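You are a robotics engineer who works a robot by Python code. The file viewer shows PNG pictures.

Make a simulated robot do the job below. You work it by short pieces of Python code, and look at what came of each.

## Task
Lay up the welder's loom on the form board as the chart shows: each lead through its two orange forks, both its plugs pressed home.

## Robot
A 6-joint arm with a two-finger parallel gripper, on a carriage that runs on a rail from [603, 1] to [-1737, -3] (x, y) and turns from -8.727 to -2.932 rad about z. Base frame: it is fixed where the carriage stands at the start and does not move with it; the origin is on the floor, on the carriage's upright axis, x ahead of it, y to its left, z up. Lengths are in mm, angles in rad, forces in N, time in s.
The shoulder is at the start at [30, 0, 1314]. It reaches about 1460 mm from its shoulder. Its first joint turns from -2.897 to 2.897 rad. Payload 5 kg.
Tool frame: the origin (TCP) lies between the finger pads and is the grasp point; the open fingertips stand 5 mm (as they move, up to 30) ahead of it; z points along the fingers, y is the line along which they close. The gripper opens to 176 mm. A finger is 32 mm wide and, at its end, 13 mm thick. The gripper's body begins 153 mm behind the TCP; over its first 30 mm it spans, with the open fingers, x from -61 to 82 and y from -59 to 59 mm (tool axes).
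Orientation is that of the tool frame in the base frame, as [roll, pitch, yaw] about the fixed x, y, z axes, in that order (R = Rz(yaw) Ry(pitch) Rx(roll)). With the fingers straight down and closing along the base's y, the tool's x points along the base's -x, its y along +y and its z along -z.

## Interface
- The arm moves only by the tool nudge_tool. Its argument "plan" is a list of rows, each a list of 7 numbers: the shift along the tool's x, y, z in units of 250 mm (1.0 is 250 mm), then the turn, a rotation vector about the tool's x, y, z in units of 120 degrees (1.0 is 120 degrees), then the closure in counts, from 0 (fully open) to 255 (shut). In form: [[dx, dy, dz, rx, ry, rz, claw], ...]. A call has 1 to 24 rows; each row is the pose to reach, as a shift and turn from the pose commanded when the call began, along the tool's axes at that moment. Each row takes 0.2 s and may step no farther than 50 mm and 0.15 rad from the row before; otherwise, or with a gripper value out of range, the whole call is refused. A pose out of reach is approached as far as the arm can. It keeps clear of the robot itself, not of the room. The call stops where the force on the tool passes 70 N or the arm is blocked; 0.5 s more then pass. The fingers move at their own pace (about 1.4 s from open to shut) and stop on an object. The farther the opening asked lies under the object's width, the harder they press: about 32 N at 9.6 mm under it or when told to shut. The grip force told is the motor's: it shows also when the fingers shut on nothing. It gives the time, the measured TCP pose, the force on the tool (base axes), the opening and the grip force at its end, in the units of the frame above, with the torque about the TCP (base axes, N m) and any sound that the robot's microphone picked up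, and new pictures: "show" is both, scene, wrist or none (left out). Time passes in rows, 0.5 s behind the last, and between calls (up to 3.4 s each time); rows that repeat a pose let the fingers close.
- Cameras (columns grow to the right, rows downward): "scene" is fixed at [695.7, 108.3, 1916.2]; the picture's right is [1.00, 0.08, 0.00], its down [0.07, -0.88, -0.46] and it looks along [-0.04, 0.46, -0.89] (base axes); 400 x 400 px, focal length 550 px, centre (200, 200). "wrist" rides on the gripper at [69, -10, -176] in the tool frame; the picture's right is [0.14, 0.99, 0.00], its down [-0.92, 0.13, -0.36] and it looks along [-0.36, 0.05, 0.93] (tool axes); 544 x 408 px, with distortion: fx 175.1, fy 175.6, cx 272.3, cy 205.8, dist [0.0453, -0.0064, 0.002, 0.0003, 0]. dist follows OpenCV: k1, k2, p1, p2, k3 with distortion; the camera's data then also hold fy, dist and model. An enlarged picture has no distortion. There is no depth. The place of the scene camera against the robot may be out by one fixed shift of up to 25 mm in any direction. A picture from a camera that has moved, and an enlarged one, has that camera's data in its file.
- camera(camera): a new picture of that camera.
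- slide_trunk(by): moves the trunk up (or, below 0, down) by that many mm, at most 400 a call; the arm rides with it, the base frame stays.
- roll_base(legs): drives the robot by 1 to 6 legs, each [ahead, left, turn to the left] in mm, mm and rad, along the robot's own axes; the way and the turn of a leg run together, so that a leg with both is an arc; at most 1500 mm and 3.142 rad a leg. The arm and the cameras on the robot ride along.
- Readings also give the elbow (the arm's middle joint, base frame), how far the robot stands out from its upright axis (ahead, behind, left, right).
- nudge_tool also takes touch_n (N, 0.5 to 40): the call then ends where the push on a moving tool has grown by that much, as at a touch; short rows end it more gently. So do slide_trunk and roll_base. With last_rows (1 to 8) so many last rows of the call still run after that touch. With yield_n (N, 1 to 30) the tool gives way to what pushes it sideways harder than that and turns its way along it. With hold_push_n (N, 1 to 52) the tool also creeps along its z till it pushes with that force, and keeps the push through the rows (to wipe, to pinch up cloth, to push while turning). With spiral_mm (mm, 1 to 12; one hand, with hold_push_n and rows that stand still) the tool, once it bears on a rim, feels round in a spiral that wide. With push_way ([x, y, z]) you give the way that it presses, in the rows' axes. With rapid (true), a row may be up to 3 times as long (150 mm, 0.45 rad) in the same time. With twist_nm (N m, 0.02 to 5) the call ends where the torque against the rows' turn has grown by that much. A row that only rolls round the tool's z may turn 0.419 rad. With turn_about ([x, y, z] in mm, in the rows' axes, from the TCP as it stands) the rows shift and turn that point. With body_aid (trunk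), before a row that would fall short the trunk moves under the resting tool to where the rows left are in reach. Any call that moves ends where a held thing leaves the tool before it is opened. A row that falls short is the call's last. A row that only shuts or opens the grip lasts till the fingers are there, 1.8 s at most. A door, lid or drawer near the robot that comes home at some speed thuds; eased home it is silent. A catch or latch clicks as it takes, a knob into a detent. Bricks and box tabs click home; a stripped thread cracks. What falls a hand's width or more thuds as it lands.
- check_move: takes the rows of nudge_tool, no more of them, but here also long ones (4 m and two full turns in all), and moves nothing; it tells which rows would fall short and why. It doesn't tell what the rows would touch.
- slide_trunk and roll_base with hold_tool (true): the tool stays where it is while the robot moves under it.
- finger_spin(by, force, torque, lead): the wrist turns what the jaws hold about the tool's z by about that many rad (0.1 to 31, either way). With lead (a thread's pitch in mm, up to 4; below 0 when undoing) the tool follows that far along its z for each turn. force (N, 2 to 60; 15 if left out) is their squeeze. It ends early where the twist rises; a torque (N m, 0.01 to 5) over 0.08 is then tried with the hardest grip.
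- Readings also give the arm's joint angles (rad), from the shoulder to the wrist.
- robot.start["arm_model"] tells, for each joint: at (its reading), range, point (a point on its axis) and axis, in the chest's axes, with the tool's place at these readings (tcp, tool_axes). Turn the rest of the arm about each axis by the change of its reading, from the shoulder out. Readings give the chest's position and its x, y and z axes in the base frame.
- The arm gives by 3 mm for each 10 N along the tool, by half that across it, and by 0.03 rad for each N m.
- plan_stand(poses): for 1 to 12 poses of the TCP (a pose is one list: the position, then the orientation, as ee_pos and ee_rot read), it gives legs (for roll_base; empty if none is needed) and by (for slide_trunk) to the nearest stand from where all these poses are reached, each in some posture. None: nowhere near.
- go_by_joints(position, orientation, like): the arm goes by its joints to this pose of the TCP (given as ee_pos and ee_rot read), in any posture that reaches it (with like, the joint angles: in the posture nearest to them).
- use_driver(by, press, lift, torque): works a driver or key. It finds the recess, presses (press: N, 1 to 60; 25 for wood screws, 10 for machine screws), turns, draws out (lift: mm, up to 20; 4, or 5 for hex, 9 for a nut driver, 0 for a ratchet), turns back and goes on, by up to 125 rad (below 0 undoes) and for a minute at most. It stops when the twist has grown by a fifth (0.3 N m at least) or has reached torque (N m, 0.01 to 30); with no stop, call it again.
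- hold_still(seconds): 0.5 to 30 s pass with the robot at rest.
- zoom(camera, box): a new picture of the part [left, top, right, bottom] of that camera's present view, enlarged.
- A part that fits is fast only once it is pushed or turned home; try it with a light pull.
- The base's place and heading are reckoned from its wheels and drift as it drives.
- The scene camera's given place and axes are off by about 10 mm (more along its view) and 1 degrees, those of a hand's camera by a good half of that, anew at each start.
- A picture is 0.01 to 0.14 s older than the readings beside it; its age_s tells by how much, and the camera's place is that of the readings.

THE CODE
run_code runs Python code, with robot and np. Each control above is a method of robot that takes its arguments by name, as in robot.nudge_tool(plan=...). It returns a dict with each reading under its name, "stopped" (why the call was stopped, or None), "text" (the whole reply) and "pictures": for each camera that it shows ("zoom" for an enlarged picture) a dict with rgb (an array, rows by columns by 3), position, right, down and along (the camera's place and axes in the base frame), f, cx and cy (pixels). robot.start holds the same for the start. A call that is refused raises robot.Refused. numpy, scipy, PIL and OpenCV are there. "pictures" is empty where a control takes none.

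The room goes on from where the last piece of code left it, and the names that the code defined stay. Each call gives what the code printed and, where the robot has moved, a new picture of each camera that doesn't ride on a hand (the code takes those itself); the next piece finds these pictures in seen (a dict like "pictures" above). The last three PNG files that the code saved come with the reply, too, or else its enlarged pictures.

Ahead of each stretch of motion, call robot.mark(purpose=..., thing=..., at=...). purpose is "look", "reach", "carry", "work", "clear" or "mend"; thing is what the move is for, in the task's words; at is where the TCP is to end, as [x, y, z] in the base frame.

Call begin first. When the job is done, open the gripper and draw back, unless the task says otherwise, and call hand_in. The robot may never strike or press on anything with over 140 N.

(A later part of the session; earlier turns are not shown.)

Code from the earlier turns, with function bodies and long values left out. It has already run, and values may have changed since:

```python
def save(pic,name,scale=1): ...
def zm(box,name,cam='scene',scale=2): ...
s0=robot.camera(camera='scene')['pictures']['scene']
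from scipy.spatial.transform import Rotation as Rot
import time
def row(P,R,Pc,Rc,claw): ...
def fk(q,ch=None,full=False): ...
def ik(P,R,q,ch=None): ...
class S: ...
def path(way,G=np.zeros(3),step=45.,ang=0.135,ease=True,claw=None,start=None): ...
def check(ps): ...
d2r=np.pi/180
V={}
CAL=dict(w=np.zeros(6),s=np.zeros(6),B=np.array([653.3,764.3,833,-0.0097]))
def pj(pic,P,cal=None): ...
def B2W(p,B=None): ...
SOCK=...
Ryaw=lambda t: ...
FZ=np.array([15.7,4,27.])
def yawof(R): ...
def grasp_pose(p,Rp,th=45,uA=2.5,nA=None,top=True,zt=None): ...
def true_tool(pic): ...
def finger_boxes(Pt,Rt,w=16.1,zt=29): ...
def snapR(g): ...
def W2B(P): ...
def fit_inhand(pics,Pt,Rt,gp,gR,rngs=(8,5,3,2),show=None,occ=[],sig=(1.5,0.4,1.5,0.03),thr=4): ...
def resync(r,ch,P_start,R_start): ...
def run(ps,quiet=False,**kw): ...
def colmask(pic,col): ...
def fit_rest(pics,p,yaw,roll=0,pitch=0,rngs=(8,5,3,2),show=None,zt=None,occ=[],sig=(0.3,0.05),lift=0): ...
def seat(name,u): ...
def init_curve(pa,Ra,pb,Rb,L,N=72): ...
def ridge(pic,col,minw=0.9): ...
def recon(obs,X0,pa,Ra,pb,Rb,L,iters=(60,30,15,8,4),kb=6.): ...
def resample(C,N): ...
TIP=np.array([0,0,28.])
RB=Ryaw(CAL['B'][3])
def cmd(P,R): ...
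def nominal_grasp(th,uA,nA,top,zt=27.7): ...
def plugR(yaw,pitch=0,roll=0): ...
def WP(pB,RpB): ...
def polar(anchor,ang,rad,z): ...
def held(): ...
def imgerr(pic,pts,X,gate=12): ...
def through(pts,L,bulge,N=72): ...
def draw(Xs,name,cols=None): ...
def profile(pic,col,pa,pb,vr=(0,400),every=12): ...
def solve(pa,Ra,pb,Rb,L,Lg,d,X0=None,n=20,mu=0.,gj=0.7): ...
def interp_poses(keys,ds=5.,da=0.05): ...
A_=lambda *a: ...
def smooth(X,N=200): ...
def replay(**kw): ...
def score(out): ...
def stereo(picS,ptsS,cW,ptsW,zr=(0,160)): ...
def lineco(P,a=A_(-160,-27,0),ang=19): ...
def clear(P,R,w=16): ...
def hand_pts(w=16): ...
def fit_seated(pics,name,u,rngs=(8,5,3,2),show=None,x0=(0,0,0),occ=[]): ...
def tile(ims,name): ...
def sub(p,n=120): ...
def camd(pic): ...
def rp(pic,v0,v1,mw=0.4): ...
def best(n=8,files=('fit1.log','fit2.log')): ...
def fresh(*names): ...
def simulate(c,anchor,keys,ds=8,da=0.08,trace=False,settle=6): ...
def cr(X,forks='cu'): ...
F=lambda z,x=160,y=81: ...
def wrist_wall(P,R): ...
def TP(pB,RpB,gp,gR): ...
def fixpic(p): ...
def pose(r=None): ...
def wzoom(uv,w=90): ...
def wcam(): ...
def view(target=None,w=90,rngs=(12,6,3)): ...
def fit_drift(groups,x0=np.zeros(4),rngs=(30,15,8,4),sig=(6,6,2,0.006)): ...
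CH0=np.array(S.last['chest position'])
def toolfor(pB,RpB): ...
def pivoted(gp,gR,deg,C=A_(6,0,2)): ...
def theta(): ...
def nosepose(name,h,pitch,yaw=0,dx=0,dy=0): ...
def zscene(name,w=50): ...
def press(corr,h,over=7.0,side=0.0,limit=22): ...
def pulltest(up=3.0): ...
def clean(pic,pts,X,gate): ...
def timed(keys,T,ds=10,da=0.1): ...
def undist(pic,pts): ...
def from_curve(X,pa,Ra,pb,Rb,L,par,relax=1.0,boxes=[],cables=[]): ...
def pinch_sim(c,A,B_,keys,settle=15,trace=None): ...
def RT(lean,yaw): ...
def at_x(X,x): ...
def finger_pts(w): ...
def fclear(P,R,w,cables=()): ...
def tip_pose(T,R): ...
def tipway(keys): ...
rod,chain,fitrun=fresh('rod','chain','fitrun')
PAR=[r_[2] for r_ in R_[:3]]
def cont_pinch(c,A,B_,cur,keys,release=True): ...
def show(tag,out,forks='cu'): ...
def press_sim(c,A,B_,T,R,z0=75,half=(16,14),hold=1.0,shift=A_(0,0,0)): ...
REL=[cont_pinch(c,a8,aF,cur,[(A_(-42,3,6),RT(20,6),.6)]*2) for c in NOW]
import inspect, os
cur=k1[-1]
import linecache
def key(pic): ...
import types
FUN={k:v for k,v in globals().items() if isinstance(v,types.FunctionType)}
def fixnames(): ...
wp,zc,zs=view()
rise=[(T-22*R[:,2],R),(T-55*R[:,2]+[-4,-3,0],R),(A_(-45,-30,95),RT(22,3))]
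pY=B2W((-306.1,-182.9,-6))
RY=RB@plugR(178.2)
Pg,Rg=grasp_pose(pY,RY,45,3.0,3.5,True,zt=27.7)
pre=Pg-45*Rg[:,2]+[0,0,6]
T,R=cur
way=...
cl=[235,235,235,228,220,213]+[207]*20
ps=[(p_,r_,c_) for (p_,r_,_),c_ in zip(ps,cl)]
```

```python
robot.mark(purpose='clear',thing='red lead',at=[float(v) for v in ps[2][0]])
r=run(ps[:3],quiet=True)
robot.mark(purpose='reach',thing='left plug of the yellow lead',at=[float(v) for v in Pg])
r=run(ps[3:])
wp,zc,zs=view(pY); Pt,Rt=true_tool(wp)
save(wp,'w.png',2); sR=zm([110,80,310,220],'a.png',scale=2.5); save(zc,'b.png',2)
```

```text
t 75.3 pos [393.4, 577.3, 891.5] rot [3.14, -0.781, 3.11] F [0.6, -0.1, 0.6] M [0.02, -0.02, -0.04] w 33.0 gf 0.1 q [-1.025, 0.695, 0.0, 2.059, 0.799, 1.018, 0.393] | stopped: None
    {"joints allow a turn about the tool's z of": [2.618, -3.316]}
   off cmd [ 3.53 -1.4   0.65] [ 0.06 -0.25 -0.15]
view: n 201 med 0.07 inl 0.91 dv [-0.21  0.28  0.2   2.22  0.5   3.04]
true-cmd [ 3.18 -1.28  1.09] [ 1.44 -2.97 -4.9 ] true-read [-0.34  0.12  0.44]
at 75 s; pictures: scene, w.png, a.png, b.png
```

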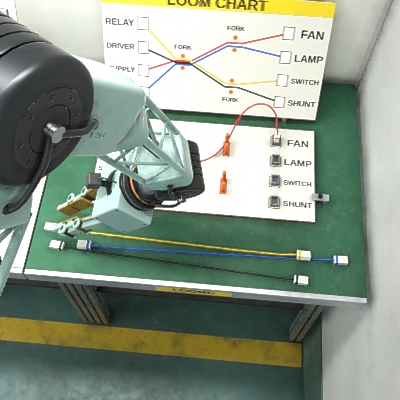

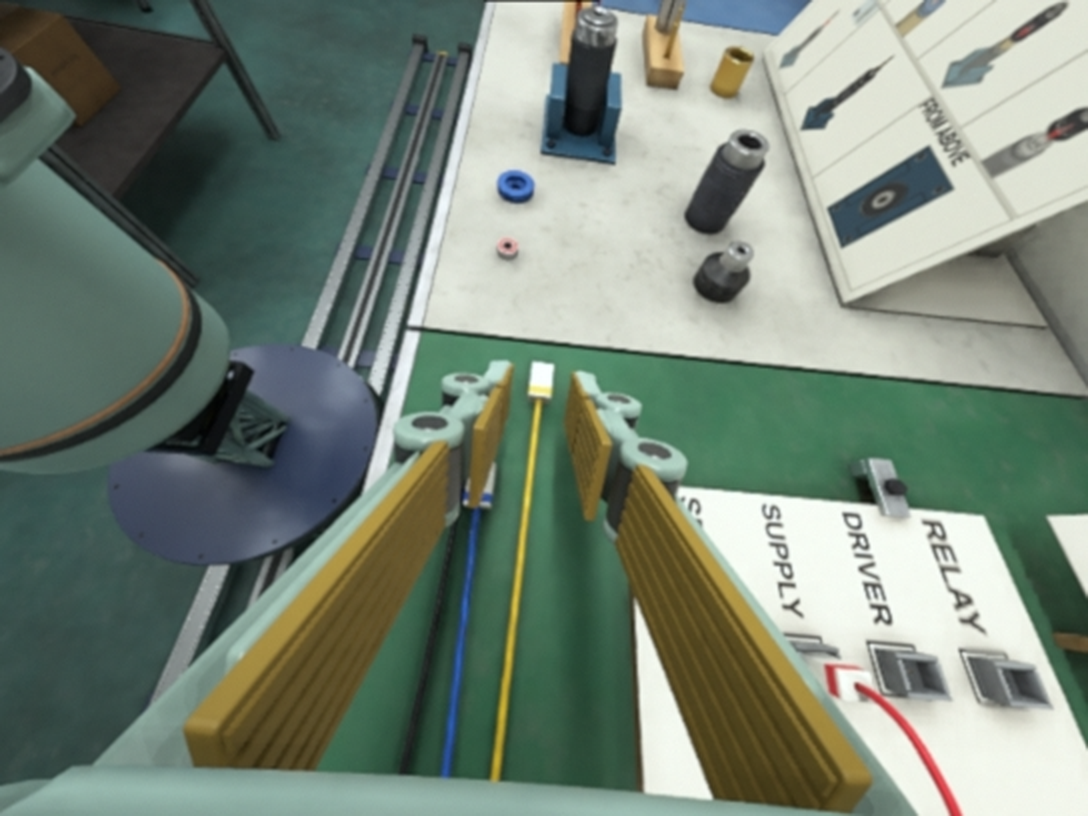

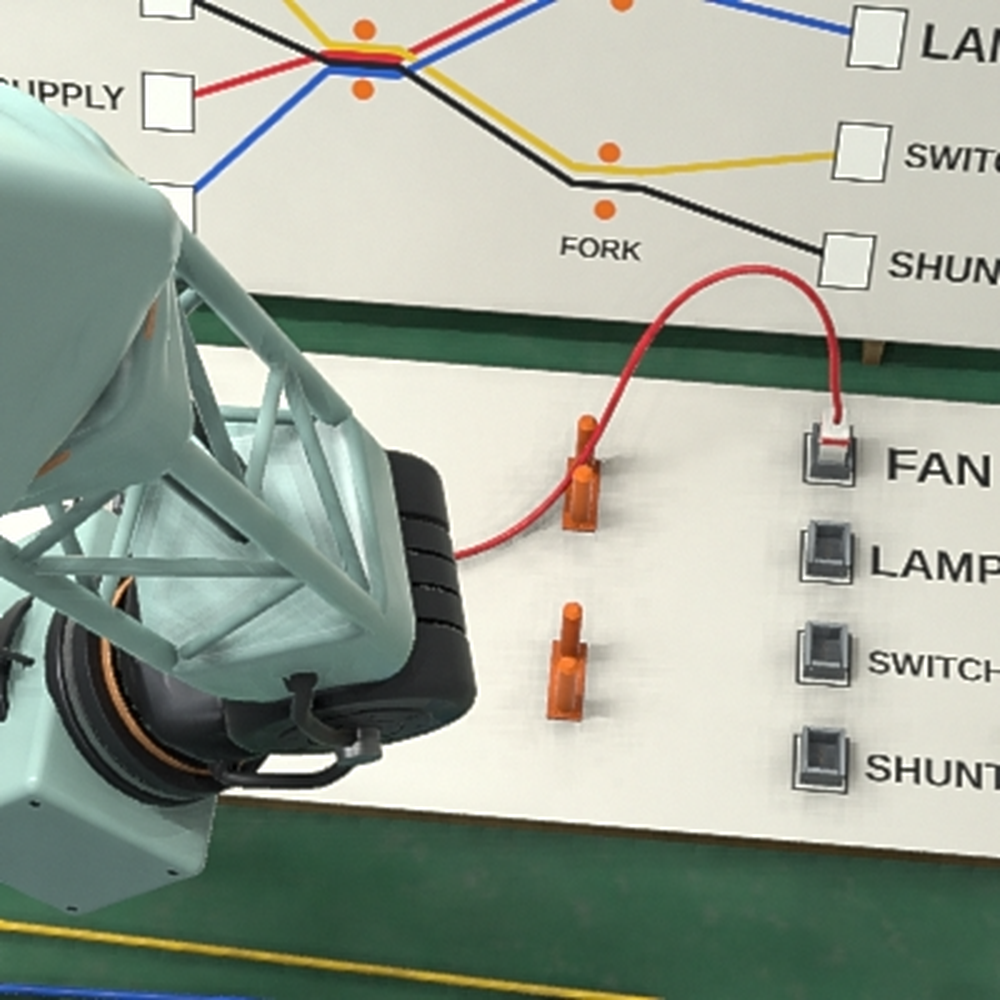

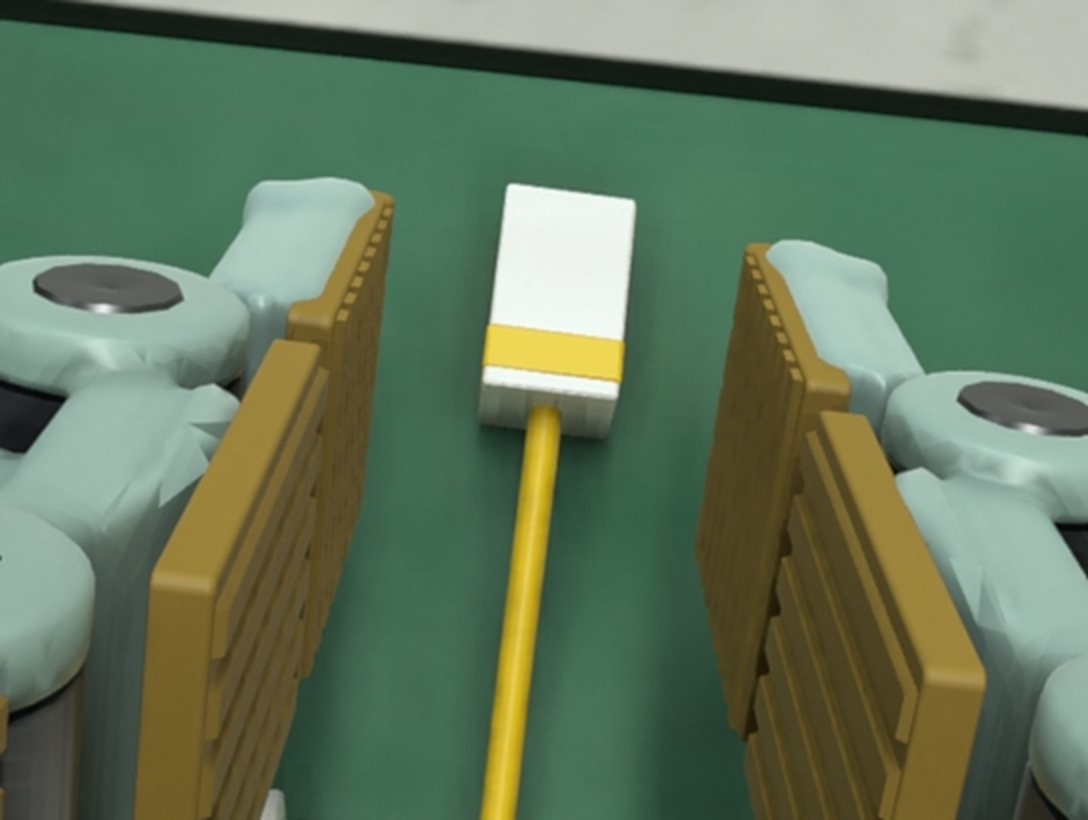

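```python
uv=pj(s0,pY)[0]; sz=robot.zoom(camera='scene',box=[float(uv[0]-33),float(uv[1]-33),float(uv[0]+33),float(uv[1]+33)])['pictures']['zoom']
pY2,RY2=fit_rest([zc,sz],pY,178.2*d2r,rngs=(14,8,5,3,2),show='a.png',occ=finger_boxes(Pt,Rt,zt=FZ[2]+1) if False else [])
print(W2B(pY2)); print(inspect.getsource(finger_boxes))
for k,v in V.items():
    P,R=true_tool(v['w']); p,Rd=pose(v['r']); print(k,W2B(P).round(),'true-cmd',P-v['cmd'][0],'true-read',P-p,'q',v['r'].get('joint angles'),'F',v['r']['force'])
```

```text
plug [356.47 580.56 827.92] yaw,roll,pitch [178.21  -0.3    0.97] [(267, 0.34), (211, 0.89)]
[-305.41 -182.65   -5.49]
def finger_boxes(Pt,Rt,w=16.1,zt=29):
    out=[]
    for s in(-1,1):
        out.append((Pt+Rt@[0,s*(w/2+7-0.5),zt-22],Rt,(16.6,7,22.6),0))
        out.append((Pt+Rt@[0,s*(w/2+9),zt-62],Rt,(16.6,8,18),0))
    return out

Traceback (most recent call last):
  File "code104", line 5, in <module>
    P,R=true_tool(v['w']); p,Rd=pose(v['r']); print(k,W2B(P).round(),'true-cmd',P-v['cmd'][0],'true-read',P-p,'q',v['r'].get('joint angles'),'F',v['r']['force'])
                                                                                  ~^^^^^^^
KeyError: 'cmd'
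at 75 s; pictures: a.png
```

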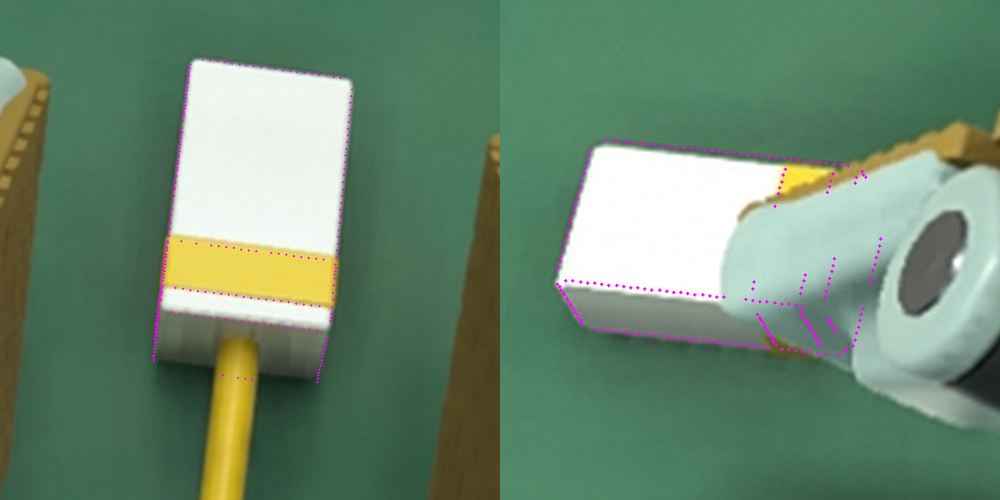

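```python
for k,v in V.items():
    if 'cmd' not in v: continue
    P,R=true_tool(v['w']); p,Rd=pose(v['r']); print(k,W2B(P).round(),'t-c',(P-v['cmd'][0]).round(1),'t-r',(P-p).round(1),'rot',(Rot.from_matrix(R@v['cmd'][1].T).as_rotvec()*1e3).round(),'F',v['r']['force'],v['r']['time_s'],v['r']['stopped'] is not None)
```

```text
3 [-255. -125.   23.] t-c [-0.6 -0.3  1. ] t-r [-0.7  0.1  1.6] rot [-2. -4. -0.] F [0.7, -0.8, 0.3] 8.1 False
4 [-255. -124.   22.] t-c [-0.2  0.5  0.9] t-r [-0.7  0.8  1.9] rot [1. 1. 0.] F [-0.7, -0.2, -1.1] 9.1 False
5 [-189.  -27.   52.] t-c [-0.2  0.2 -0.2] t-r [0.5 0.3 1. ] rot [ 0. -3. -1.] F [0.6, 0.1, -0.3] 12.9 False
6 [-188.  -27.   40.] t-c [-0.2  1.   1.9] t-r [-0.2  1.   1.9] rot [ 3. -1. -2.] F [-2.7, 0.0, 0.1] 15.2 True
7 [-188.  -27.   34.] t-c [-2.7  0.6  8.6] t-r [-0.2  0.2  1.2] rot [  3. -14.  -6.] F [-7.0, -5.5, 17.8] 17.1 False
8 [-188.  -27.   35.] t-c [ 0.7  0.6 -1.3] t-r [-0.2 -0.6  1.6] rot [-1.  4. -6.] F [-1.5, -0.2, -8.3] 18.0 False
9 [ 195. -151.   64.] t-c [-0.2  0.3  2. ] t-r [0.7 0.1 1.2] rot [-2. -2. -7.] F [-0.5, 0.5, -0.3] 22.4 False
10 [ 226. -159.   29.] t-c [0.5 2.  3. ] t-r [-0.1  1.   0.8] rot [ 7. -8.  2.] F [-0.9, 2.2, 2.9] 24.1 False
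11 [ 225. -147.   18.] t-c [0.  0.5 0. ] t-r [ 0.7  0.7 -1.4] rot [ 3.  3. -1.] F [1.0, 0.5, 0.6] 26.4 False
12 [156.  82.  61.] t-c [0.8 1.2 2.1] t-r [-0.6  0.9  0.6] rot [-0. -6. -0.] F [0.7, 0.5, -0.5] 53.7 False
13 [166.  81.  47.] t-c [-2.   1.7  0.9] t-r [-0.2  1.  -1.2] rot [ 6. 11.  1.] F [-8.2, 0.1, 2.1] 55.7 False
14 [181.  80.  59.] t-c [1.4 1.5 2.4] t-r [0.1 1.3 1.4] rot [-7. -4.  1.] F [0.2, 0.0, 0.0] 57.7 False
15 [181.  82.  42.] t-c [2.1 2.  8.5] t-r [ 0.2  1.3 -0.1] rot [-2. -0. -2.] F [2.0, 3.6, 12.2] 60.1 False
16 [181.  82.  43.] t-c [ 1.1  1.9 -2. ] t-r [ 0.3  1.2 -0. ] rot [-3. -9. -1.] F [-1.0, 2.9, -8.2] 61.1 False
17 [ -3. -13. 154.] t-c [1.7 1.9 1.7] t-r [0.3 0.8 1.9] rot [  7. -10.  -3.] F [-0.6, -0.2, 0.6] 64.5 False
18 [-26. -12.  37.] t-c [2.8 1.1 2.4] t-r [ 0.6 -0.2  1.7] rot [ 2.  2. -1.] F [0.0, -0.5, 0.0] 66.7 False
19 [-42.   2.  30.] t-c [0.3 0.7 2.2] t-r [-1.8 -0.1  1.5] rot [6. 0. 5.] F [-1.0, 0.4, 0.0] 70.3 False
20 [-32.   3.  34.] t-c [2.5 0.5 2.3] t-r [0.6 0.1 2.1] rot [ 5.  3. -3.] F [0.0, -0.3, -0.5] 71.7 False
21 [-269. -186.   59.] t-c [ 3.2 -1.3  1.1] t-r [-0.3  0.1  0.4] rot [ 1. -3. -5.] F [0.6, -0.1, 0.6] 75.3 False
at 75 s; pictures: none, as the robot has not moved
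```

```python
pY2[2]=CAL['B'][2]-6; RY2=Ryaw(yawof(RY2))
S.off=(A_(1.8,-0.3,1.2),Rot.from_rotvec([0.001,-0.003,-0.003]).as_matrix())
Pg,Rg=cmd(*grasp_pose(pY2,RY2,45,3.0,3.5,True,zt=27.7))
ps=path([(Pg-9*Rg[:,2]+[0,0,2],Rg),(Pg,Rg)],step=16,claw=213)
r=run(ps+[(Pg,Rg,255)]*2)
wp,zc,zs=view(); Pt,Rt=true_tool(wp)
S.gp,S.gR=nominal_grasp(45,3,3.5,True)
a_,g_=fit_inhand([zc],Pt,Rt,S.gp,S.gR,rngs=(14,8,5,3,2),show='a.png',sig=(1.5,0.4,1.0,0.01)); print('A in plug',g_.T@([-16,0,27.7]-a_)+[0,0,6],'plug',W2B(Pt+Rt@a_))
```

```text
t 77.3 pos [361.1, 580.2, 854.3] rot [-3.137, -0.789, 3.113] F [0.4, 0.1, -0.4] M [-0.02, -0.03, 0.02] w 16.3 gf 31.6 q [-1.066, 0.745, 0.0, 2.089, 0.869, 0.963, 0.335] | stopped: None
    {'mean force': [-0.14, 0.26, 0.13], "joints allow a turn about the tool's z of": [2.618, -3.316]}
   off cmd [ 1.66 -0.51  0.19] [-0.12  0.04  0.17]
view: n 24 med 0.04 inl 1.0 dv [-0.01  0.08 -0.02 -0.43  0.44  1.57]
true-cmd [ 2.33 -1.3   0.56] [-1.66 -0.94 -0.46] true-read [ 0.67 -0.8   0.37]
in hand: change [0.4  0.01 1.18] -0.71 deg [(81, np.float64(0.25))]
A in plug [2.41 0.01 3.58] plug [-306.05 -183.7    -7.18]
at 77 s; pictures: scene, a.png
```

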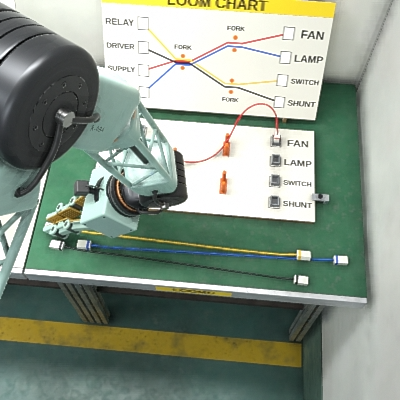

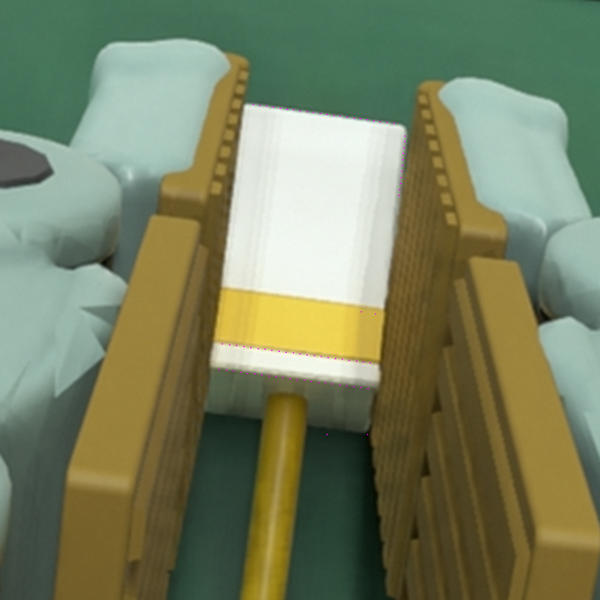

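```python
import shutil; print(shutil.which('gcc'),shutil.which('cc'),shutil.which('clang'),shutil.which('tcc'))
try: import numba; print('numba')
except Exception as e: print(e)
S.gp,S.gR=a_-0.9*A_(-0.2,0,1),snapR(nominal_grasp(45,3,3.5,True)[1]); S.gp[1]=0
print(S.gp,held())
YK=[(A_(-305.5,-183,-6),plugR(178.2)),(A_(-301,-179,24),plugR(178.2,4)),(A_(-258,-112,82),plugR(179,45)),(A_(-203,0,98),plugR(180,80)),(A_(-164,72,72),plugR(180,89)),(A_(-160,81,47.5),plugR(180,90))]
def newchain(L,par,**kw):
    p=dict(par); p.pop('L'); p.update(kw); c=chain.Chain(L,sub=3,**p); return c
t0=time.time(); Xs=[REL[0].X]; YC=[]
for par in PAR:
    c=newchain(518,par); c.cables=[REL[0].X]; c.boxes=[(A_(x,y,6.25),np.eye(3),A_(9.3,11.3,6.25)) for x,y in SOCK.values()]
    for k in range(3): c.step(*YK[0],None,None,iters=10)
    for i,(p,R) in enumerate(interp_poses(YK,8,0.08)):
        c.step(p,R,None,None,iters=12,dt=0.05)
        if par is PAR[0] and i%12==11: Xs.append(c.X.copy())
    for k in range(8): c.step(A_(-160,81,47.5-2*(k+1)),YK[-1][1],None,None,iters=12,dt=0.6)
    YC.append(c); print(c.X[-1],np.degrees(Rot.from_matrix(c.R[-1]).as_euler('xyz')),cr(c.X,'cl'))
print(time.time()-t0); draw(Xs+[c.X for c in YC],'a.png')
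```

```text
None None None None
No module named 'numba'
[-15.77   0.    23.38] (array([-307.9 , -182.37,   -5.97]), array([[-1.  , -0.03,  0.  ],
       [ 0.03, -1.  ,  0.  ],
       [ 0.  ,  0.  ,  1.  ]]))
[ 182.29 -240.    -10.01] [ 37.59  -0.   -36.72] {'c': [(-3.5, 60.5)], 'l': [(-83.2, -2.9)]}
[ 182.66 -240.3   -10.01] [ 33.3   -0.01 -39.31] {'c': [(5.9, 65.4)], 'l': [(-71.8, 0.4)]}
[ 183.05 -239.79  -10.01] [ 33.45  -0.   -37.18] {'c': [(1.1, 59.9)], 'l': [(-81.9, -2.5)]}
7.11967134475708
at 77 s; pictures: a.png
```

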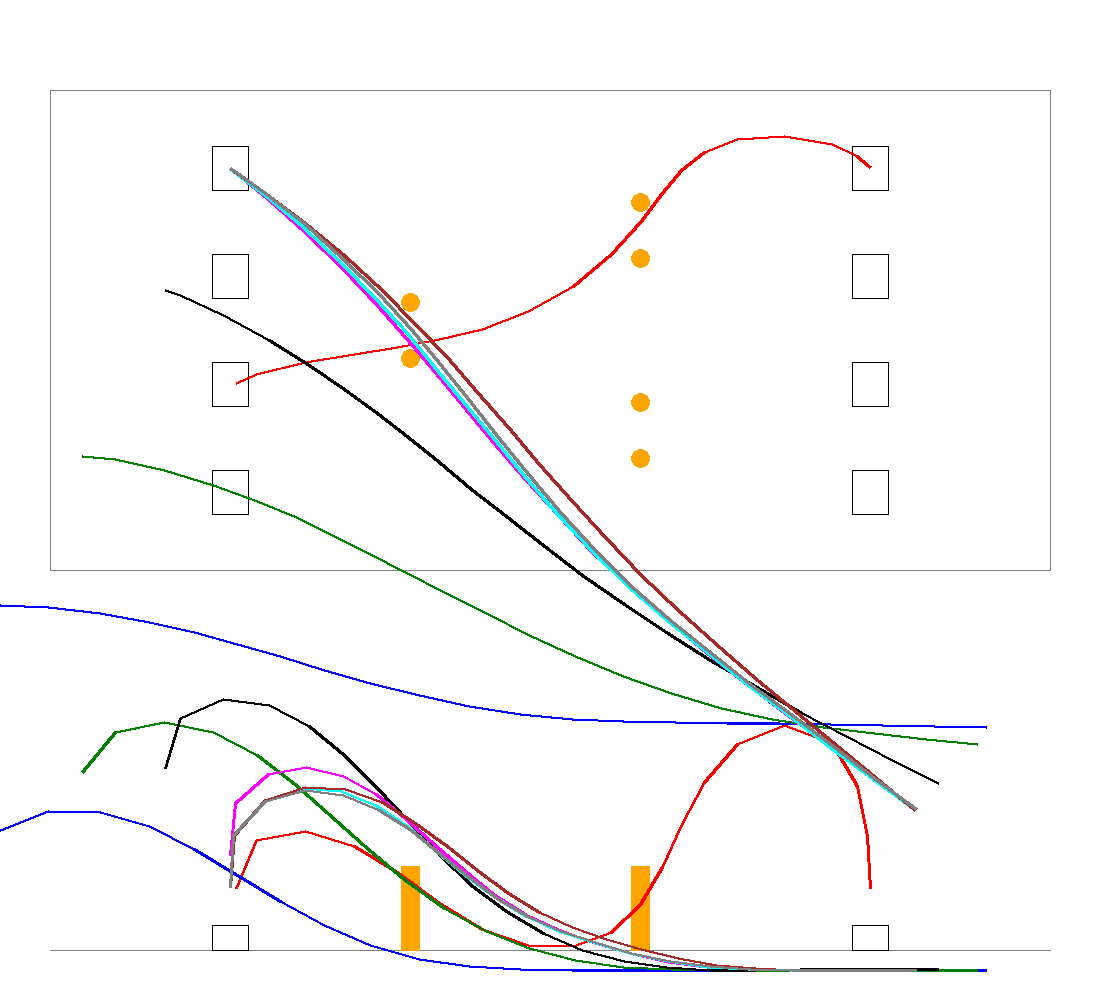

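```python
print([ (j['range']) for j in robot.start['arm_model']['joints']] if 'joints' in robot.start['arm_model'] else robot.start['arm_model'])
q0=np.array(V[11]['r']['joint angles']); print(q0)
for yaw in (0,-15,-30,-40):
    for roll in (-15,0,15,30,45):
        P,R=grasp_pose(B2W((205,-205,-6)),RB@plugR(yaw,0,roll),55,3,7.5,False); q,e=ik(P,R,q0); print(yaw,roll,q,np.round(e,2),clear(P,R,30)['table'])
```

```text
{'at': [0.05847, 0.49742, 0.0, 2.03802, -0.00017, 0.60633, -0.05829], 'range': [[-2.86234, 2.86234], [-1.46608, 2.05949], [0.0, 0.0], [0.03491, 2.56563], [-2.86234, 2.86234], [-2.00713, 2.00713], [-3.00197, 3.00197]], 'point': [[30.0, 0.0, -178.0], [30.0, 0.0, 0.0], [122.8, -5.4, 171.3], [378.9, -20.4, 549.4], [501.4, -27.6, 451.4], [683.4, -38.3, 188.5], [683.3, -38.3, 118.5]], 'axis': [[0.0, 0.0, -1.0], [0.0585, 0.9983, 0.0], [0.0, 0.0, 0.0], [0.0585, 0.9983, 0.0], [0.5688, -0.0333, -0.8218], [0.0583, 0.9983, -0.0001], [-0.0001, -0.0001, -1.0]], 'slides': [False, False, False, False, False, False, False], 'tcp': [683.3, -38.3, -144.5], 'tool_axes': [[-1.0, 0.0, 0.0001], [0.0, 1.0, -0.0001], [-0.0001, -0.0001, -1.0]]}
[-0.82  1.27  0.    1.46 -1.96  0.74  2.68]
0 -15 [-1.98  1.62  0.    1.44 -3.63  1.06  5.22] 0.0 -2
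0 0 [-1.94  1.58  0.    1.56 -3.9   1.01  5.64] 0.0 2
0 15 [-1.89  1.57  0.    1.66 -1.07 -0.78  2.95] 0.0 -2
0 30 [-1.84  1.6   0.    1.75  1.8   1.19  0.22] 0.0 -8
0 45 [-1.79  1.66  0.    1.82  1.61  1.42  0.54] 0.0 -14
-15 -15 [-1.99  1.67  0.    1.27 -3.29  1.17  5.08] 0.0 -2
-15 0 [-1.98  1.62  0.    1.4  -3.51  1.06  5.48] 0.0 2
-15 15 [-1.96  1.6   0.    1.53 -3.79  1.05  5.94] 0.0 -2
-15 30 [-1.94  1.61  0.    1.64 -0.93 -0.86  3.26] 0.0 -8
-15 45 [-1.92  1.67  0.    1.72  2.01  1.32  0.51] 0.0 -14
-30 -15 [-1.98  1.73  0.    1.08 -3.02  1.32  4.99] 0.0 -2
-30 0 [-1.99  1.67  0.    1.22 -3.19  1.19  5.36] 0.0 2
-30 15 [-1.99  1.64  0.    1.36 -3.42  1.12  5.78] 0.0 -2
-30 30 [-2.    1.64  0.    1.48 -3.67  1.14  6.24] 0.0 -8
-30 45 [-2.    1.68  0.    1.57 -0.74 -0.98  3.52] 0.0 -14
-40 -15 [-1.96  1.78  0.    0.94 -2.89  1.44  4.97] 0.0 -2
-40 0 [-1.98  1.71  0.    1.1  -3.02  1.29  5.31] 0.0 2
-40 15 [-1.99  1.68  0.    1.24 -3.21  1.2   5.7 ] 0.0 -2
-40 30 [-2.01  1.67  0.    1.36 -3.43  1.19  6.13] 0.0 -8
-40 45 [-2.03  1.7   0.    1.45 -0.49 -0.99  3.41] 0.0 -14
at 77 s; pictures: none, as the robot has not moved
```

```python
print(CH0); print(S.last['chest position'],S.last['chest axes']); print(fk(np.array(S.last['joint angles'])),S.last['ee_pos'])
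```

```text
[ 246.6    0.6 1077.4]
[246.6, 0.5, 1077.4] [[1.0, -0.0064, 0.0], [0.0064, 1.0, 0.0], [0.0, 0.0, 1.0]]
(array([ 859.31,  186.79, 1256.92]), array([[-0.41, -0.22,  0.88],
       [ 0.42,  0.82,  0.4 ],
       [-0.81,  0.53, -0.25]])) [361.1, 580.2, 854.3]
at 77 s; pictures: none, as the robot has not moved
```

```python
q0=np.array(robot.start['arm_model']['at'])
print(fk(np.array(S.last['joint angles']))[0],S.last['ee_pos'])
def gl(co):
    s=set(co.co_names)
    for k in co.co_consts:
        if isinstance(k,types.CodeType): s|=gl(k)
    return s
used=set()
for k,v in FUN.items():
    if v.__globals__ is globals(): used|=gl(v.__code__)
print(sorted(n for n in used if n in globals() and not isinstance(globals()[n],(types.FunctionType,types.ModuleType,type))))
qs=np.array(V[11]['r']['joint angles'])
for yaw in (0,-15,-30,-40):
    for roll in (-15,0,15,30):
        P,R=grasp_pose(B2W((205,-205,-6)),RB@plugR(yaw,0,roll),55,3,7.5,False); q,e=ik(P,R,qs); print(yaw,roll,q,np.round(e,2),clear(P,R,30)['table'])
```

```text
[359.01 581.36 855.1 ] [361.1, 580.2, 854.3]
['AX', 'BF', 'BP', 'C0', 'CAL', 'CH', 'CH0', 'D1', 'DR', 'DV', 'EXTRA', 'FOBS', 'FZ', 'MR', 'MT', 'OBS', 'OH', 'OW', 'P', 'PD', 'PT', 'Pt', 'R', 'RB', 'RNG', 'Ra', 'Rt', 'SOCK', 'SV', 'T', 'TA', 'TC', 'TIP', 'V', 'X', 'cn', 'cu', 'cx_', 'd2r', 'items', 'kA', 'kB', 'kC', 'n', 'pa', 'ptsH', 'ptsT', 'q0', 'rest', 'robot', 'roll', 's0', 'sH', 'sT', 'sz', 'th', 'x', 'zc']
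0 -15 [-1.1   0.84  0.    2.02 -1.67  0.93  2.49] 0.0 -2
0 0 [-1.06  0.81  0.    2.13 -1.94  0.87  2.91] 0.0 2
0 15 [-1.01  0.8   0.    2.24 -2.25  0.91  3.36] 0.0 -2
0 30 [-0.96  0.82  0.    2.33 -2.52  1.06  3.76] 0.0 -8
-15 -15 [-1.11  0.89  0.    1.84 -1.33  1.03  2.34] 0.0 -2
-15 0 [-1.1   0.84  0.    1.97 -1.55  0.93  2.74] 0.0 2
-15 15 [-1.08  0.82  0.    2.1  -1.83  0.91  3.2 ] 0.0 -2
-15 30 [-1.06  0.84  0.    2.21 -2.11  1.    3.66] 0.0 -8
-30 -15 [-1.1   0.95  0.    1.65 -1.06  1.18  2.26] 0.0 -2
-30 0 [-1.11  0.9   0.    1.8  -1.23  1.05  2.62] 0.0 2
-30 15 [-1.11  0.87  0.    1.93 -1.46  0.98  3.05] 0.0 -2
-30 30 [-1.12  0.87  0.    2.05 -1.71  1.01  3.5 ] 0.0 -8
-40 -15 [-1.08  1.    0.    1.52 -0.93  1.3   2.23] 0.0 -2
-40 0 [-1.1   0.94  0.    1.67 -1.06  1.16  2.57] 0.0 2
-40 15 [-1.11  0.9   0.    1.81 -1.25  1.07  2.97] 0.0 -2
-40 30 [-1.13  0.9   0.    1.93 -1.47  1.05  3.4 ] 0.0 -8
at 77 s; pictures: none, as the robot has not moved
```

```python
KEEP={n:globals()[n] for n in 'AX BF BP C0 CAL CH CH0 DR DV EXTRA FOBS FZ MR MT OBS OH OW PD PT RB RNG SOCK SV TA TC TIP V cn cu cx_ d2r q0 s0 S'.split()}
def fixnames():
    for k,v in FUN.items():
        if not callable(globals().get(k)): globals()[k]=v; print('restored',k)
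    for k,v in KEEP.items():
        if globals().get(k) is not v: globals()[k]=v; print('restored',k)
def plugway(keys): 
    out=[]
    for p,Rp in keys: P,R=toolfor(p,Rp); out.append((P+R@S.gp,R))
    return out
def report(ps,w=16,cables=()):
    q=np.array(S.last['joint angles'])
    for P,R,c in ps:
        q,e=ik(P,R,q); f=fclear(P+S.off[0],R,w,cables); print(W2B(P+R@TIP+S.off[0]).round(),c,clear(P+S.off[0],R,w),{k:float(v) for k,v in f.items() if k.startswith('cab')},q[[0,3,4,5,6]])
    print(check(ps))
S.off=(A_(1.0,0.0,1.0),np.eye(3))
ps=path(plugway(YK[1:]),G=S.gp,step=36,ang=0.125)
report(ps,16,[REL[0].X])
```

```text
[-318. -180.   20.] 255 {'chart': 289, 'wall': 355, 'posts': 159, 'board': 53, 'table': 21} {'cab0': 120.7} [-1.07  2.1   0.85  0.94  0.38]
[-312. -174.   41.] 255 {'chart': 290, 'wall': 380, 'posts': 180, 'board': 69, 'table': 43} {'cab0': 140.8} [-1.11  2.1   0.78  0.88  0.5 ]
[-306. -166.   53.] 255 {'chart': 285, 'wall': 412, 'posts': 198, 'board': 69, 'table': 57} {'cab0': 157.3} [-1.16  2.1   0.68  0.8   0.63]
[-299. -156.   62.] 255 {'chart': 278, 'wall': 447, 'posts': 217, 'board': 70, 'table': 68} {'cab0': 153.9} [-1.22  2.09  0.57  0.74  0.78]
[-292. -143.   69.] 255 {'chart': 270, 'wall': 485, 'posts': 219, 'board': 71, 'table': 76} {'cab0': 148.9} [-1.28  2.07  0.42  0.68  0.96]
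[-284. -129.   73.] 255 {'chart': 260, 'wall': 508, 'posts': 214, 'board': 73, 'table': 83} {'cab0': 142.4} [-1.33  2.05  0.24  0.64  1.16]
[-275. -114.   77.] 255 {'chart': 246, 'wall': 528, 'posts': 207, 'board': 77, 'table': 88} {'cab0': 130.2} [-1.39  2.03  0.04  0.62  1.38]
[-266.  -98.   80.] 255 {'chart': 231, 'wall': 544, 'posts': 194, 'board': 81, 'table': 90} {'cab0': 116.8} [-1.45  2.   -0.17  0.63  1.6 ]
[-255.  -78.   82.] 255 {'chart': 212, 'wall': 560, 'posts': 180, 'board': 81, 'table': 91} {'cab0': 102.6} [-1.5   1.96 -0.36  0.66  1.8 ]
[-243.  -55.   84.] 255 {'chart': 190, 'wall': 576, 'posts': 165, 'board': 79, 'table': 91} {'cab0': 88.7} [-1.54  1.92 -0.54  0.72  1.97]
[-230.  -30.   86.] 255 {'chart': 167, 'wall': 574, 'posts': 151, 'board': 78, 'table': 90} {'cab0': 76.7} [-1.58  1.87 -0.68  0.79  2.11]
[-216.   -5.   85.] 255 {'chart': 143, 'wall': 561, 'posts': 139, 'board': 76, 'table': 88} {'cab0': 66.6} [-1.61  1.82 -0.81  0.87  2.22]
[-199.   25.   81.] 255 {'chart': 114, 'wall': 545, 'posts': 123, 'board': 71, 'table': 83} {'cab0': 59.4} [-1.62  1.75 -0.88  0.93  2.25]
[-182.   54.   70.] 255 {'chart': 83, 'wall': 528, 'posts': 109, 'board': 60, 'table': 72} {'cab0': 64.5} [-1.62  1.69 -0.93  0.97  2.27]
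[-170.   77.   48.] 255 {'chart': 53, 'wall': 517, 'posts': 98, 'board': 37, 'table': 49} {'cab0': 77.1} [-1.62  1.63 -0.98  1.    2.31]
[-168.   81.   33.] 255 {'chart': 42, 'wall': 515, 'posts': 96, 'board': 22, 'table': 34} {'cab0': 78.7} [-1.62  1.63 -1.    1.    2.33]
would fall short: row 3, 4, 5, 6, 7, 8, 9, 10, 11, 12, 13, 14, 15, 16 (row 3: the arm would meet the robot's body; short by 9.0 mm and 0.07 rad; another posture of the arm reaches the last pose; with body_aid the robot looks for a place from which the rows are in reach)
at 77 s; pictures: scene
```

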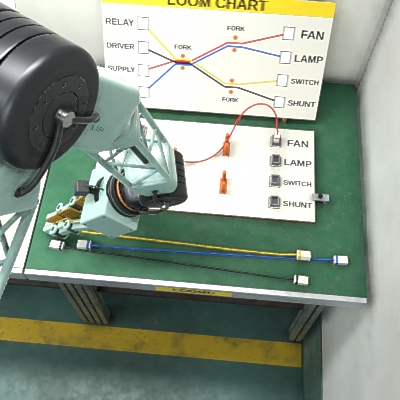

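```python
qq=np.array(S.last['joint angles'])
for P,R,c in ps[:8]:
    qq,e=ik(P,R,qq); print(qq,fk(qq,None,True)[2][[3,5]].round().tolist())
for i in range(1,9): print(i,robot.check_move(plan=[row(ps[i][0],ps[i][1],S.P,S.R,255)])['text'][:200])
for r_ in S.log[:8]: print(r_['time_s'],r_['joint angles'],r_['chest position'])
```

```text
[-1.07  0.7   0.    2.1   0.85  0.94  0.38] [[492.0, 399.0, 1545.0], [588.0, 576.0, 1117.0]]
[-1.11  0.63  0.    2.1   0.78  0.88  0.5 ] [[461.0, 376.0, 1577.0], [563.0, 583.0, 1164.0]]
[-1.16  0.57  0.    2.1   0.68  0.8   0.63] [[431.0, 359.0, 1599.0], [532.0, 592.0, 1200.0]]
[-1.22  0.53  0.    2.09  0.57  0.74  0.78] [[404.0, 347.0, 1614.0], [499.0, 604.0, 1228.0]]
[-1.28  0.51  0.    2.07  0.42  0.68  0.96] [[380.0, 341.0, 1623.0], [464.0, 618.0, 1249.0]]
[-1.33  0.5   0.    2.05  0.24  0.64  1.16] [[358.0, 340.0, 1627.0], [429.0, 633.0, 1263.0]]
[-1.39  0.5   0.    2.03  0.04  0.62  1.38] [[338.0, 344.0, 1627.0], [393.0, 649.0, 1270.0]]
[-1.45  0.51  0.    2.   -0.17  0.63  1.6 ] [[320.0, 353.0, 1623.0], [359.0, 666.0, 1271.0]]
1 every row is in reach
2 would fall short: row 1 (row 1: the arm would meet the robot's body; short by 12.0 mm and 0.052 rad; the last pose is in reach with the trunk moved by 50.0 mm; with body_aid the robot looks for a plac
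3 would fall short: row 1 (row 1: the arm would meet the robot's body; short by 30.0 mm and 0.175 rad; the last pose is in reach with the trunk moved by 100.0 mm; with body_aid the robot looks for a pla
4 would fall short: row 1 (row 1: the arm would meet the robot's body; short by 43.0 mm and 0.262 rad; the last pose is in reach with the trunk moved by 150.0 mm; with body_aid the robot looks for a pla
5 would fall short: row 1 (row 1: the arm would meet the robot's body; short by 57.0 mm and 0.384 rad; the last pose is in reach with the trunk moved by 150.0 mm; with body_aid the robot looks for a pla
6 would fall short: row 1 (row 1: the arm would meet the robot's body; short by 70.0 mm and 0.489 rad; the last pose is in reach with the trunk moved by 200.0 mm; with body_aid the robot looks for a pla
7 would fall short: row 1 (row 1: the arm would meet the robot's body; short by 83.0 mm and 0.593 rad; the last pose is in reach with the trunk moved by 200.0 mm; with body_aid the robot looks for a pla
8 would fall short: row 1 (row 1: the arm would meet the robot's body; short by 99.0 mm and 0.716 rad; the last pose is in reach with the trunk moved by 200.0 mm; with body_aid the robot looks for a pla
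3.1 [-0.565, 0.833, 0.0, 1.712, 0.283, 1.042, 0.363] [0.1, -1.3, 1313.8]
5.3 [-0.771, 1.187, 0.0, 1.412, 0.581, 1.206, 0.419] [0.2, -0.9, 1313.8]
8.1 [-0.799, 1.225, 0.0, 1.449, 0.614, 1.136, 0.379] [0.3, -1.2, 1313.8]
9.1 [-0.801, 1.227, 0.0, 1.449, 0.616, 1.134, 0.379] [0.3, -1.1, 1313.7]
12.9 [-1.297, 1.108, 0.0, 1.777, -1.578, 0.749, 2.772] [0.3, -0.9, 1313.8]
15.2 [-1.299, 1.131, 0.0, 1.766, -1.599, 0.764, 2.8] [0.1, -1.1, 1313.7]
17.1 [-1.304, 1.145, 0.0, 1.759, -1.604, 0.777, 2.812] [-1.2, -0.8, 1314.0]
18.0 [-1.299, 1.136, 0.0, 1.763, -1.595, 0.761, 2.798] [-0.1, -1.3, 1313.3]
at 77 s; pictures: scene
```

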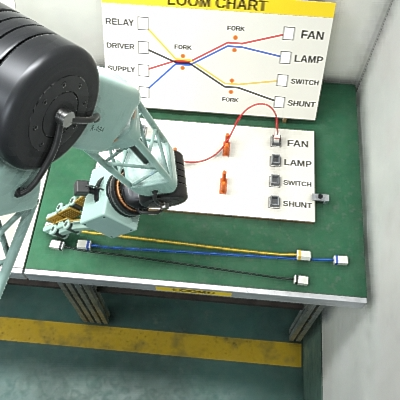

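```python
qn=np.array(S.last['joint angles'])
def okq(q):
    P,R=fk(q); t=robot.check_move(plan=[row(P,R,S.P,S.R,255)])['text']; return t.startswith('every')
for q1 in (-0.9,-1.0,-1.1,-1.2,-1.3,-1.45,-1.6,-1.75):
    res=[]
    for q4 in (2.05,1.7):
        lo,hi=0.2,1.1
        for k in range(6):
            m_=(lo+hi)/2
            if okq(A_(q1,m_,0,q4,0.6,0.9,0.8)): hi=m_
            else: lo=m_
        res.append(round(hi,2))
    print(q1,res)
qq=qn
for P,R,c in ps: qq,e=ik(P,R,qq); print(qq[:2],end=' ')
```

```text
-0.9 [0.54, 0.54]
-1.0 [0.57, 0.57]
-1.1 [0.59, 0.59]
-1.2 [0.62, 0.62]
-1.3 [0.68, 0.68]
-1.45 [0.75, 0.75]
-1.6 [0.76, 0.78]
-1.75 [0.8, 0.82]
[-1.07  0.7 ] [-1.11  0.63] [-1.16  0.57] [-1.22  0.53] [-1.28  0.51] [-1.33  0.5 ] [-1.39  0.5 ] [-1.45  0.51] [-1.5   0.53] [-1.54  0.57] [-1.58  0.61] [-1.61  0.66] [-1.62  0.72] [-1.62  0.77] [-1.62  0.84] [-1.62  0.86]
at 77 s; pictures: scene
```

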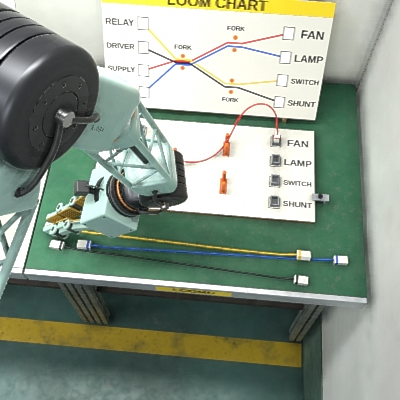

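```python
print(S.last['stands out'],S.last['trunk travel left (down, up)'],S.last['robot x, y, heading'])
for q1 in (-0.75,-0.6,-0.45,-0.3,0,0.3):
    lo,hi=-0.2,1.1
    for k in range(7):
        m_=(lo+hi)/2
        if okq(A_(q1,m_,0,2.0,0.6,0.9,0.8)): hi=m_
        else: lo=m_
    print(q1,round(hi,2))
def q2min(q1): return np.interp(q1,[-1.75,-1.6,-1.45,-1.3,-1.2,-1.1,-1.0,-.9],[.82,.78,.75,.68,.62,.59,.57,.54])
gL=nominal_grasp(45,3,3.5,True); gR_=nominal_grasp(55,3,7.5,False); gV=pivoted(*gR_,17.6)
def tp(p,Rp,g): R=RB@Rp@g[1].T; return B2W(p)-R@g[0],R
qL=A_(-1.3,.6,0,2,.2,.7,1.2); qI=A_(-1.6,.8,0,1.7,-1,1,2.3); qR=A_(-1,.85,0,2,-1.6,.9,2.7); qV=A_(-.9,.9,0,1.5,0,1,.7)
poses=dict(Lmid=(tp(A_(-258,-112,82),plugR(180,45),gL),qL),Lmid_blue=(tp(A_(-200,-150,60),plugR(180,45),gL),qL),RELAY=(tp(A_(-160,81,31),plugR(180,90),gL),qI),DRIVER=(tp(A_(-160,27,70),plugR(180,90),gL),qI),SENSE=(tp(A_(-160,-81,70),plugR(180,90),gL),qI),
 Ryel=(tp(A_(205,-205,-6),plugR(-15),gR_),qR),Rblack=(tp(A_(195,-254,-6),plugR(-15),gR_),qR),Rblue=(tp(A_(240,-200,-6),plugR(-3),gR_),qR),Rlift=(tp(A_(230,-150,125),plugR(-25),gR_),qR),Rlift2=(tp(A_(270,100,125),plugR(22),gR_),qR),
 SHUNT=(tp(A_(160,-81,31),plugR(0,90),gV),qV),tuck=(tip_pose(A_(-70,0,60),RT(0,0)),qV))
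for dz in (0,80,130,180):
    print('trunk +',dz)
    for k,((P,R),qs) in poses.items():
        q,e=ik(P,R,qs,CH0+[0,0,dz]); print('  %-10s'%k,q,'q2 margin %.2f'%(q[1]-q2min(q[0])))
```

```text
[587.0, 2215.0, 638.0, 247.0] [-41.0, 309.0] [244.3, -0.5, -0.007]
-0.75 0.49
-0.6 0.41
-0.45 0.33
-0.3 0.27
0 0.19
0.3 0.16
trunk + 0
  Lmid       [-1.4   0.5   0.    2.02  0.    0.62  1.4 ] q2 margin -0.23
  Lmid_blue  [-1.3   0.5   0.    2.09  0.    0.55  1.3 ] q2 margin -0.18
  RELAY      [-1.62  0.88  0.    1.63 -1.01  0.99  2.35] q2 margin 0.10
  DRIVER     [-1.62  0.78  0.    1.76 -1.03  0.97  2.39] q2 margin -0.00
  SENSE      [-1.63  0.68  0.    2.03 -1.13  0.89  2.58] q2 margin -0.10
  Ryel       [-1.1   0.84  0.    1.98 -1.55  0.93  2.74] q2 margin 0.25
  Rblack     [-1.08  0.81  0.    2.09 -1.63  0.93  2.85] q2 margin 0.23
  Rblue      [-1.03  0.82  0.    2.05 -1.87  0.86  2.83] q2 margin 0.25
  Rlift      [-1.11  0.77  0.    1.69 -1.17  1.09  2.35] q2 margin 0.18
  Rlift2     [-1.09  0.82  0.    1.58 -1.7   0.56  2.18] q2 margin 0.23
  SHUNT      [-0.8   0.92  0.    1.27  0.23  1.17  0.68] q2 margin 0.38
  tuck       [-1.18  0.7   0.    1.63  0.    0.81  1.18] q2 margin 0.09
trunk + 80
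  Lmid       [-1.4   0.6   0.    2.06 -0.    0.48  1.4 ] q2 margin -0.13
  Lmid_blue  [-1.3   0.61  0.    2.13  0.    0.4   1.3 ] q2 margin -0.07
  RELAY      [-1.62  0.98  0.    1.62 -1.06  0.94  2.45] q2 margin 0.19
  DRIVER     [-1.62  0.88  0.    1.77 -1.1   0.92  2.51] q2 margin 0.09
  SENSE      [-1.63  0.8   0.    2.03 -1.23  0.85  2.73] q2 margin 0.01
  Ryel       [-1.1   0.96  0.    1.96 -1.62  0.93  2.87] q2 margin 0.37
  Rblack     [-1.08  0.94  0.    2.07 -1.71  0.94  2.98] q2 margin 0.35
  Rblue      [-1.03  0.95  0.    2.03 -1.95  0.89  2.96] q2 margin 0.37
  Rlift      [-1.11  0.86  0.    1.71 -1.23  1.06  2.47] q2 margin 0.27
  Rlift2     [-1.09  0.9   0.    1.6  -1.86  0.59  2.36] q2 margin 0.31
  SHUNT      [-0.8   1.    0.    1.29  0.25  1.08  0.66] q2 margin 0.46
  tuck       [-1.18  0.78  0.    1.66  0.    0.7   1.18] q2 margin 0.17
trunk + 130
  Lmid       [-1.4   0.67  0.    2.08 -0.    0.39  1.4 ] q2 margin -0.06
  Lmid_blue  [-1.3   0.68  0.    2.14 -0.    0.32  1.3 ] q2 margin 0.00
  RELAY      [-1.62  1.04  0.    1.61 -1.1   0.92  2.51] q2 margin 0.25
  DRIVER     [-1.62  0.94  0.    1.77 -1.14  0.89  2.57] q2 margin 0.16
  SENSE      [-1.63  0.87  0.    2.03 -1.29  0.83  2.81] q2 margin 0.09
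  Ryel       [-1.1   1.04  0.    1.93 -1.66  0.93  2.93] q2 margin 0.45
  Rblack     [-1.08  1.02  0.    2.04 -1.75  0.94  3.05] q2 margin 0.43
  Rblue      [-1.03  1.02  0.    2.01 -1.99  0.91  3.02] q2 margin 0.45
  Rlift      [-1.11  0.92  0.    1.7  -1.26  1.04  2.53] q2 margin 0.33
  Rlift2     [-1.09  0.96  0.    1.59 -1.94  0.6   2.46] q2 margin 0.37
  SHUNT      [-0.8   1.05  0.    1.3   0.25  1.03  0.64] q2 margin 0.51
  tuck       [-1.18  0.84  0.    1.68  0.    0.63  1.18] q2 margin 0.22
trunk + 180
  Lmid       [-1.4   0.74  0.    2.09 -0.    0.31  1.4 ] q2 margin 0.02
  Lmid_blue  [-1.3   0.76  0.    2.14 -0.    0.24  1.3 ] q2 margin 0.08
  RELAY      [-1.62  1.1   0.    1.59 -1.13  0.9   2.56] q2 margin 0.32
  DRIVER     [-1.62  1.01  0.    1.75 -1.18  0.87  2.64] q2 margin 0.23
  SENSE      [-1.63  0.95  0.    2.01 -1.34  0.81  2.89] q2 margin 0.16
  Ryel       [-1.1   1.11  0.    1.9  -1.69  0.94  2.99] q2 margin 0.52
  Rblack     [-1.08  1.1   0.    2.01 -1.78  0.95  3.1 ] q2 margin 0.51
  Rblue      [-1.03  1.1   0.    1.98 -2.02  0.93  3.07] q2 margin 0.53
  Rlift      [-1.11  0.99  0.    1.7  -1.29  1.02  2.6 ] q2 margin 0.40
  Rlift2     [-1.09  1.02  0.    1.59 -2.01  0.62  2.54] q2 margin 0.44
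  SHUNT      [-0.8   1.1   0.    1.29  0.26  0.98  0.63] q2 margin 0.56
  tuck       [-1.18  0.9   0.    1.68 -0.    0.56  1.18] q2 margin 0.28
at 77 s; pictures: scene
```

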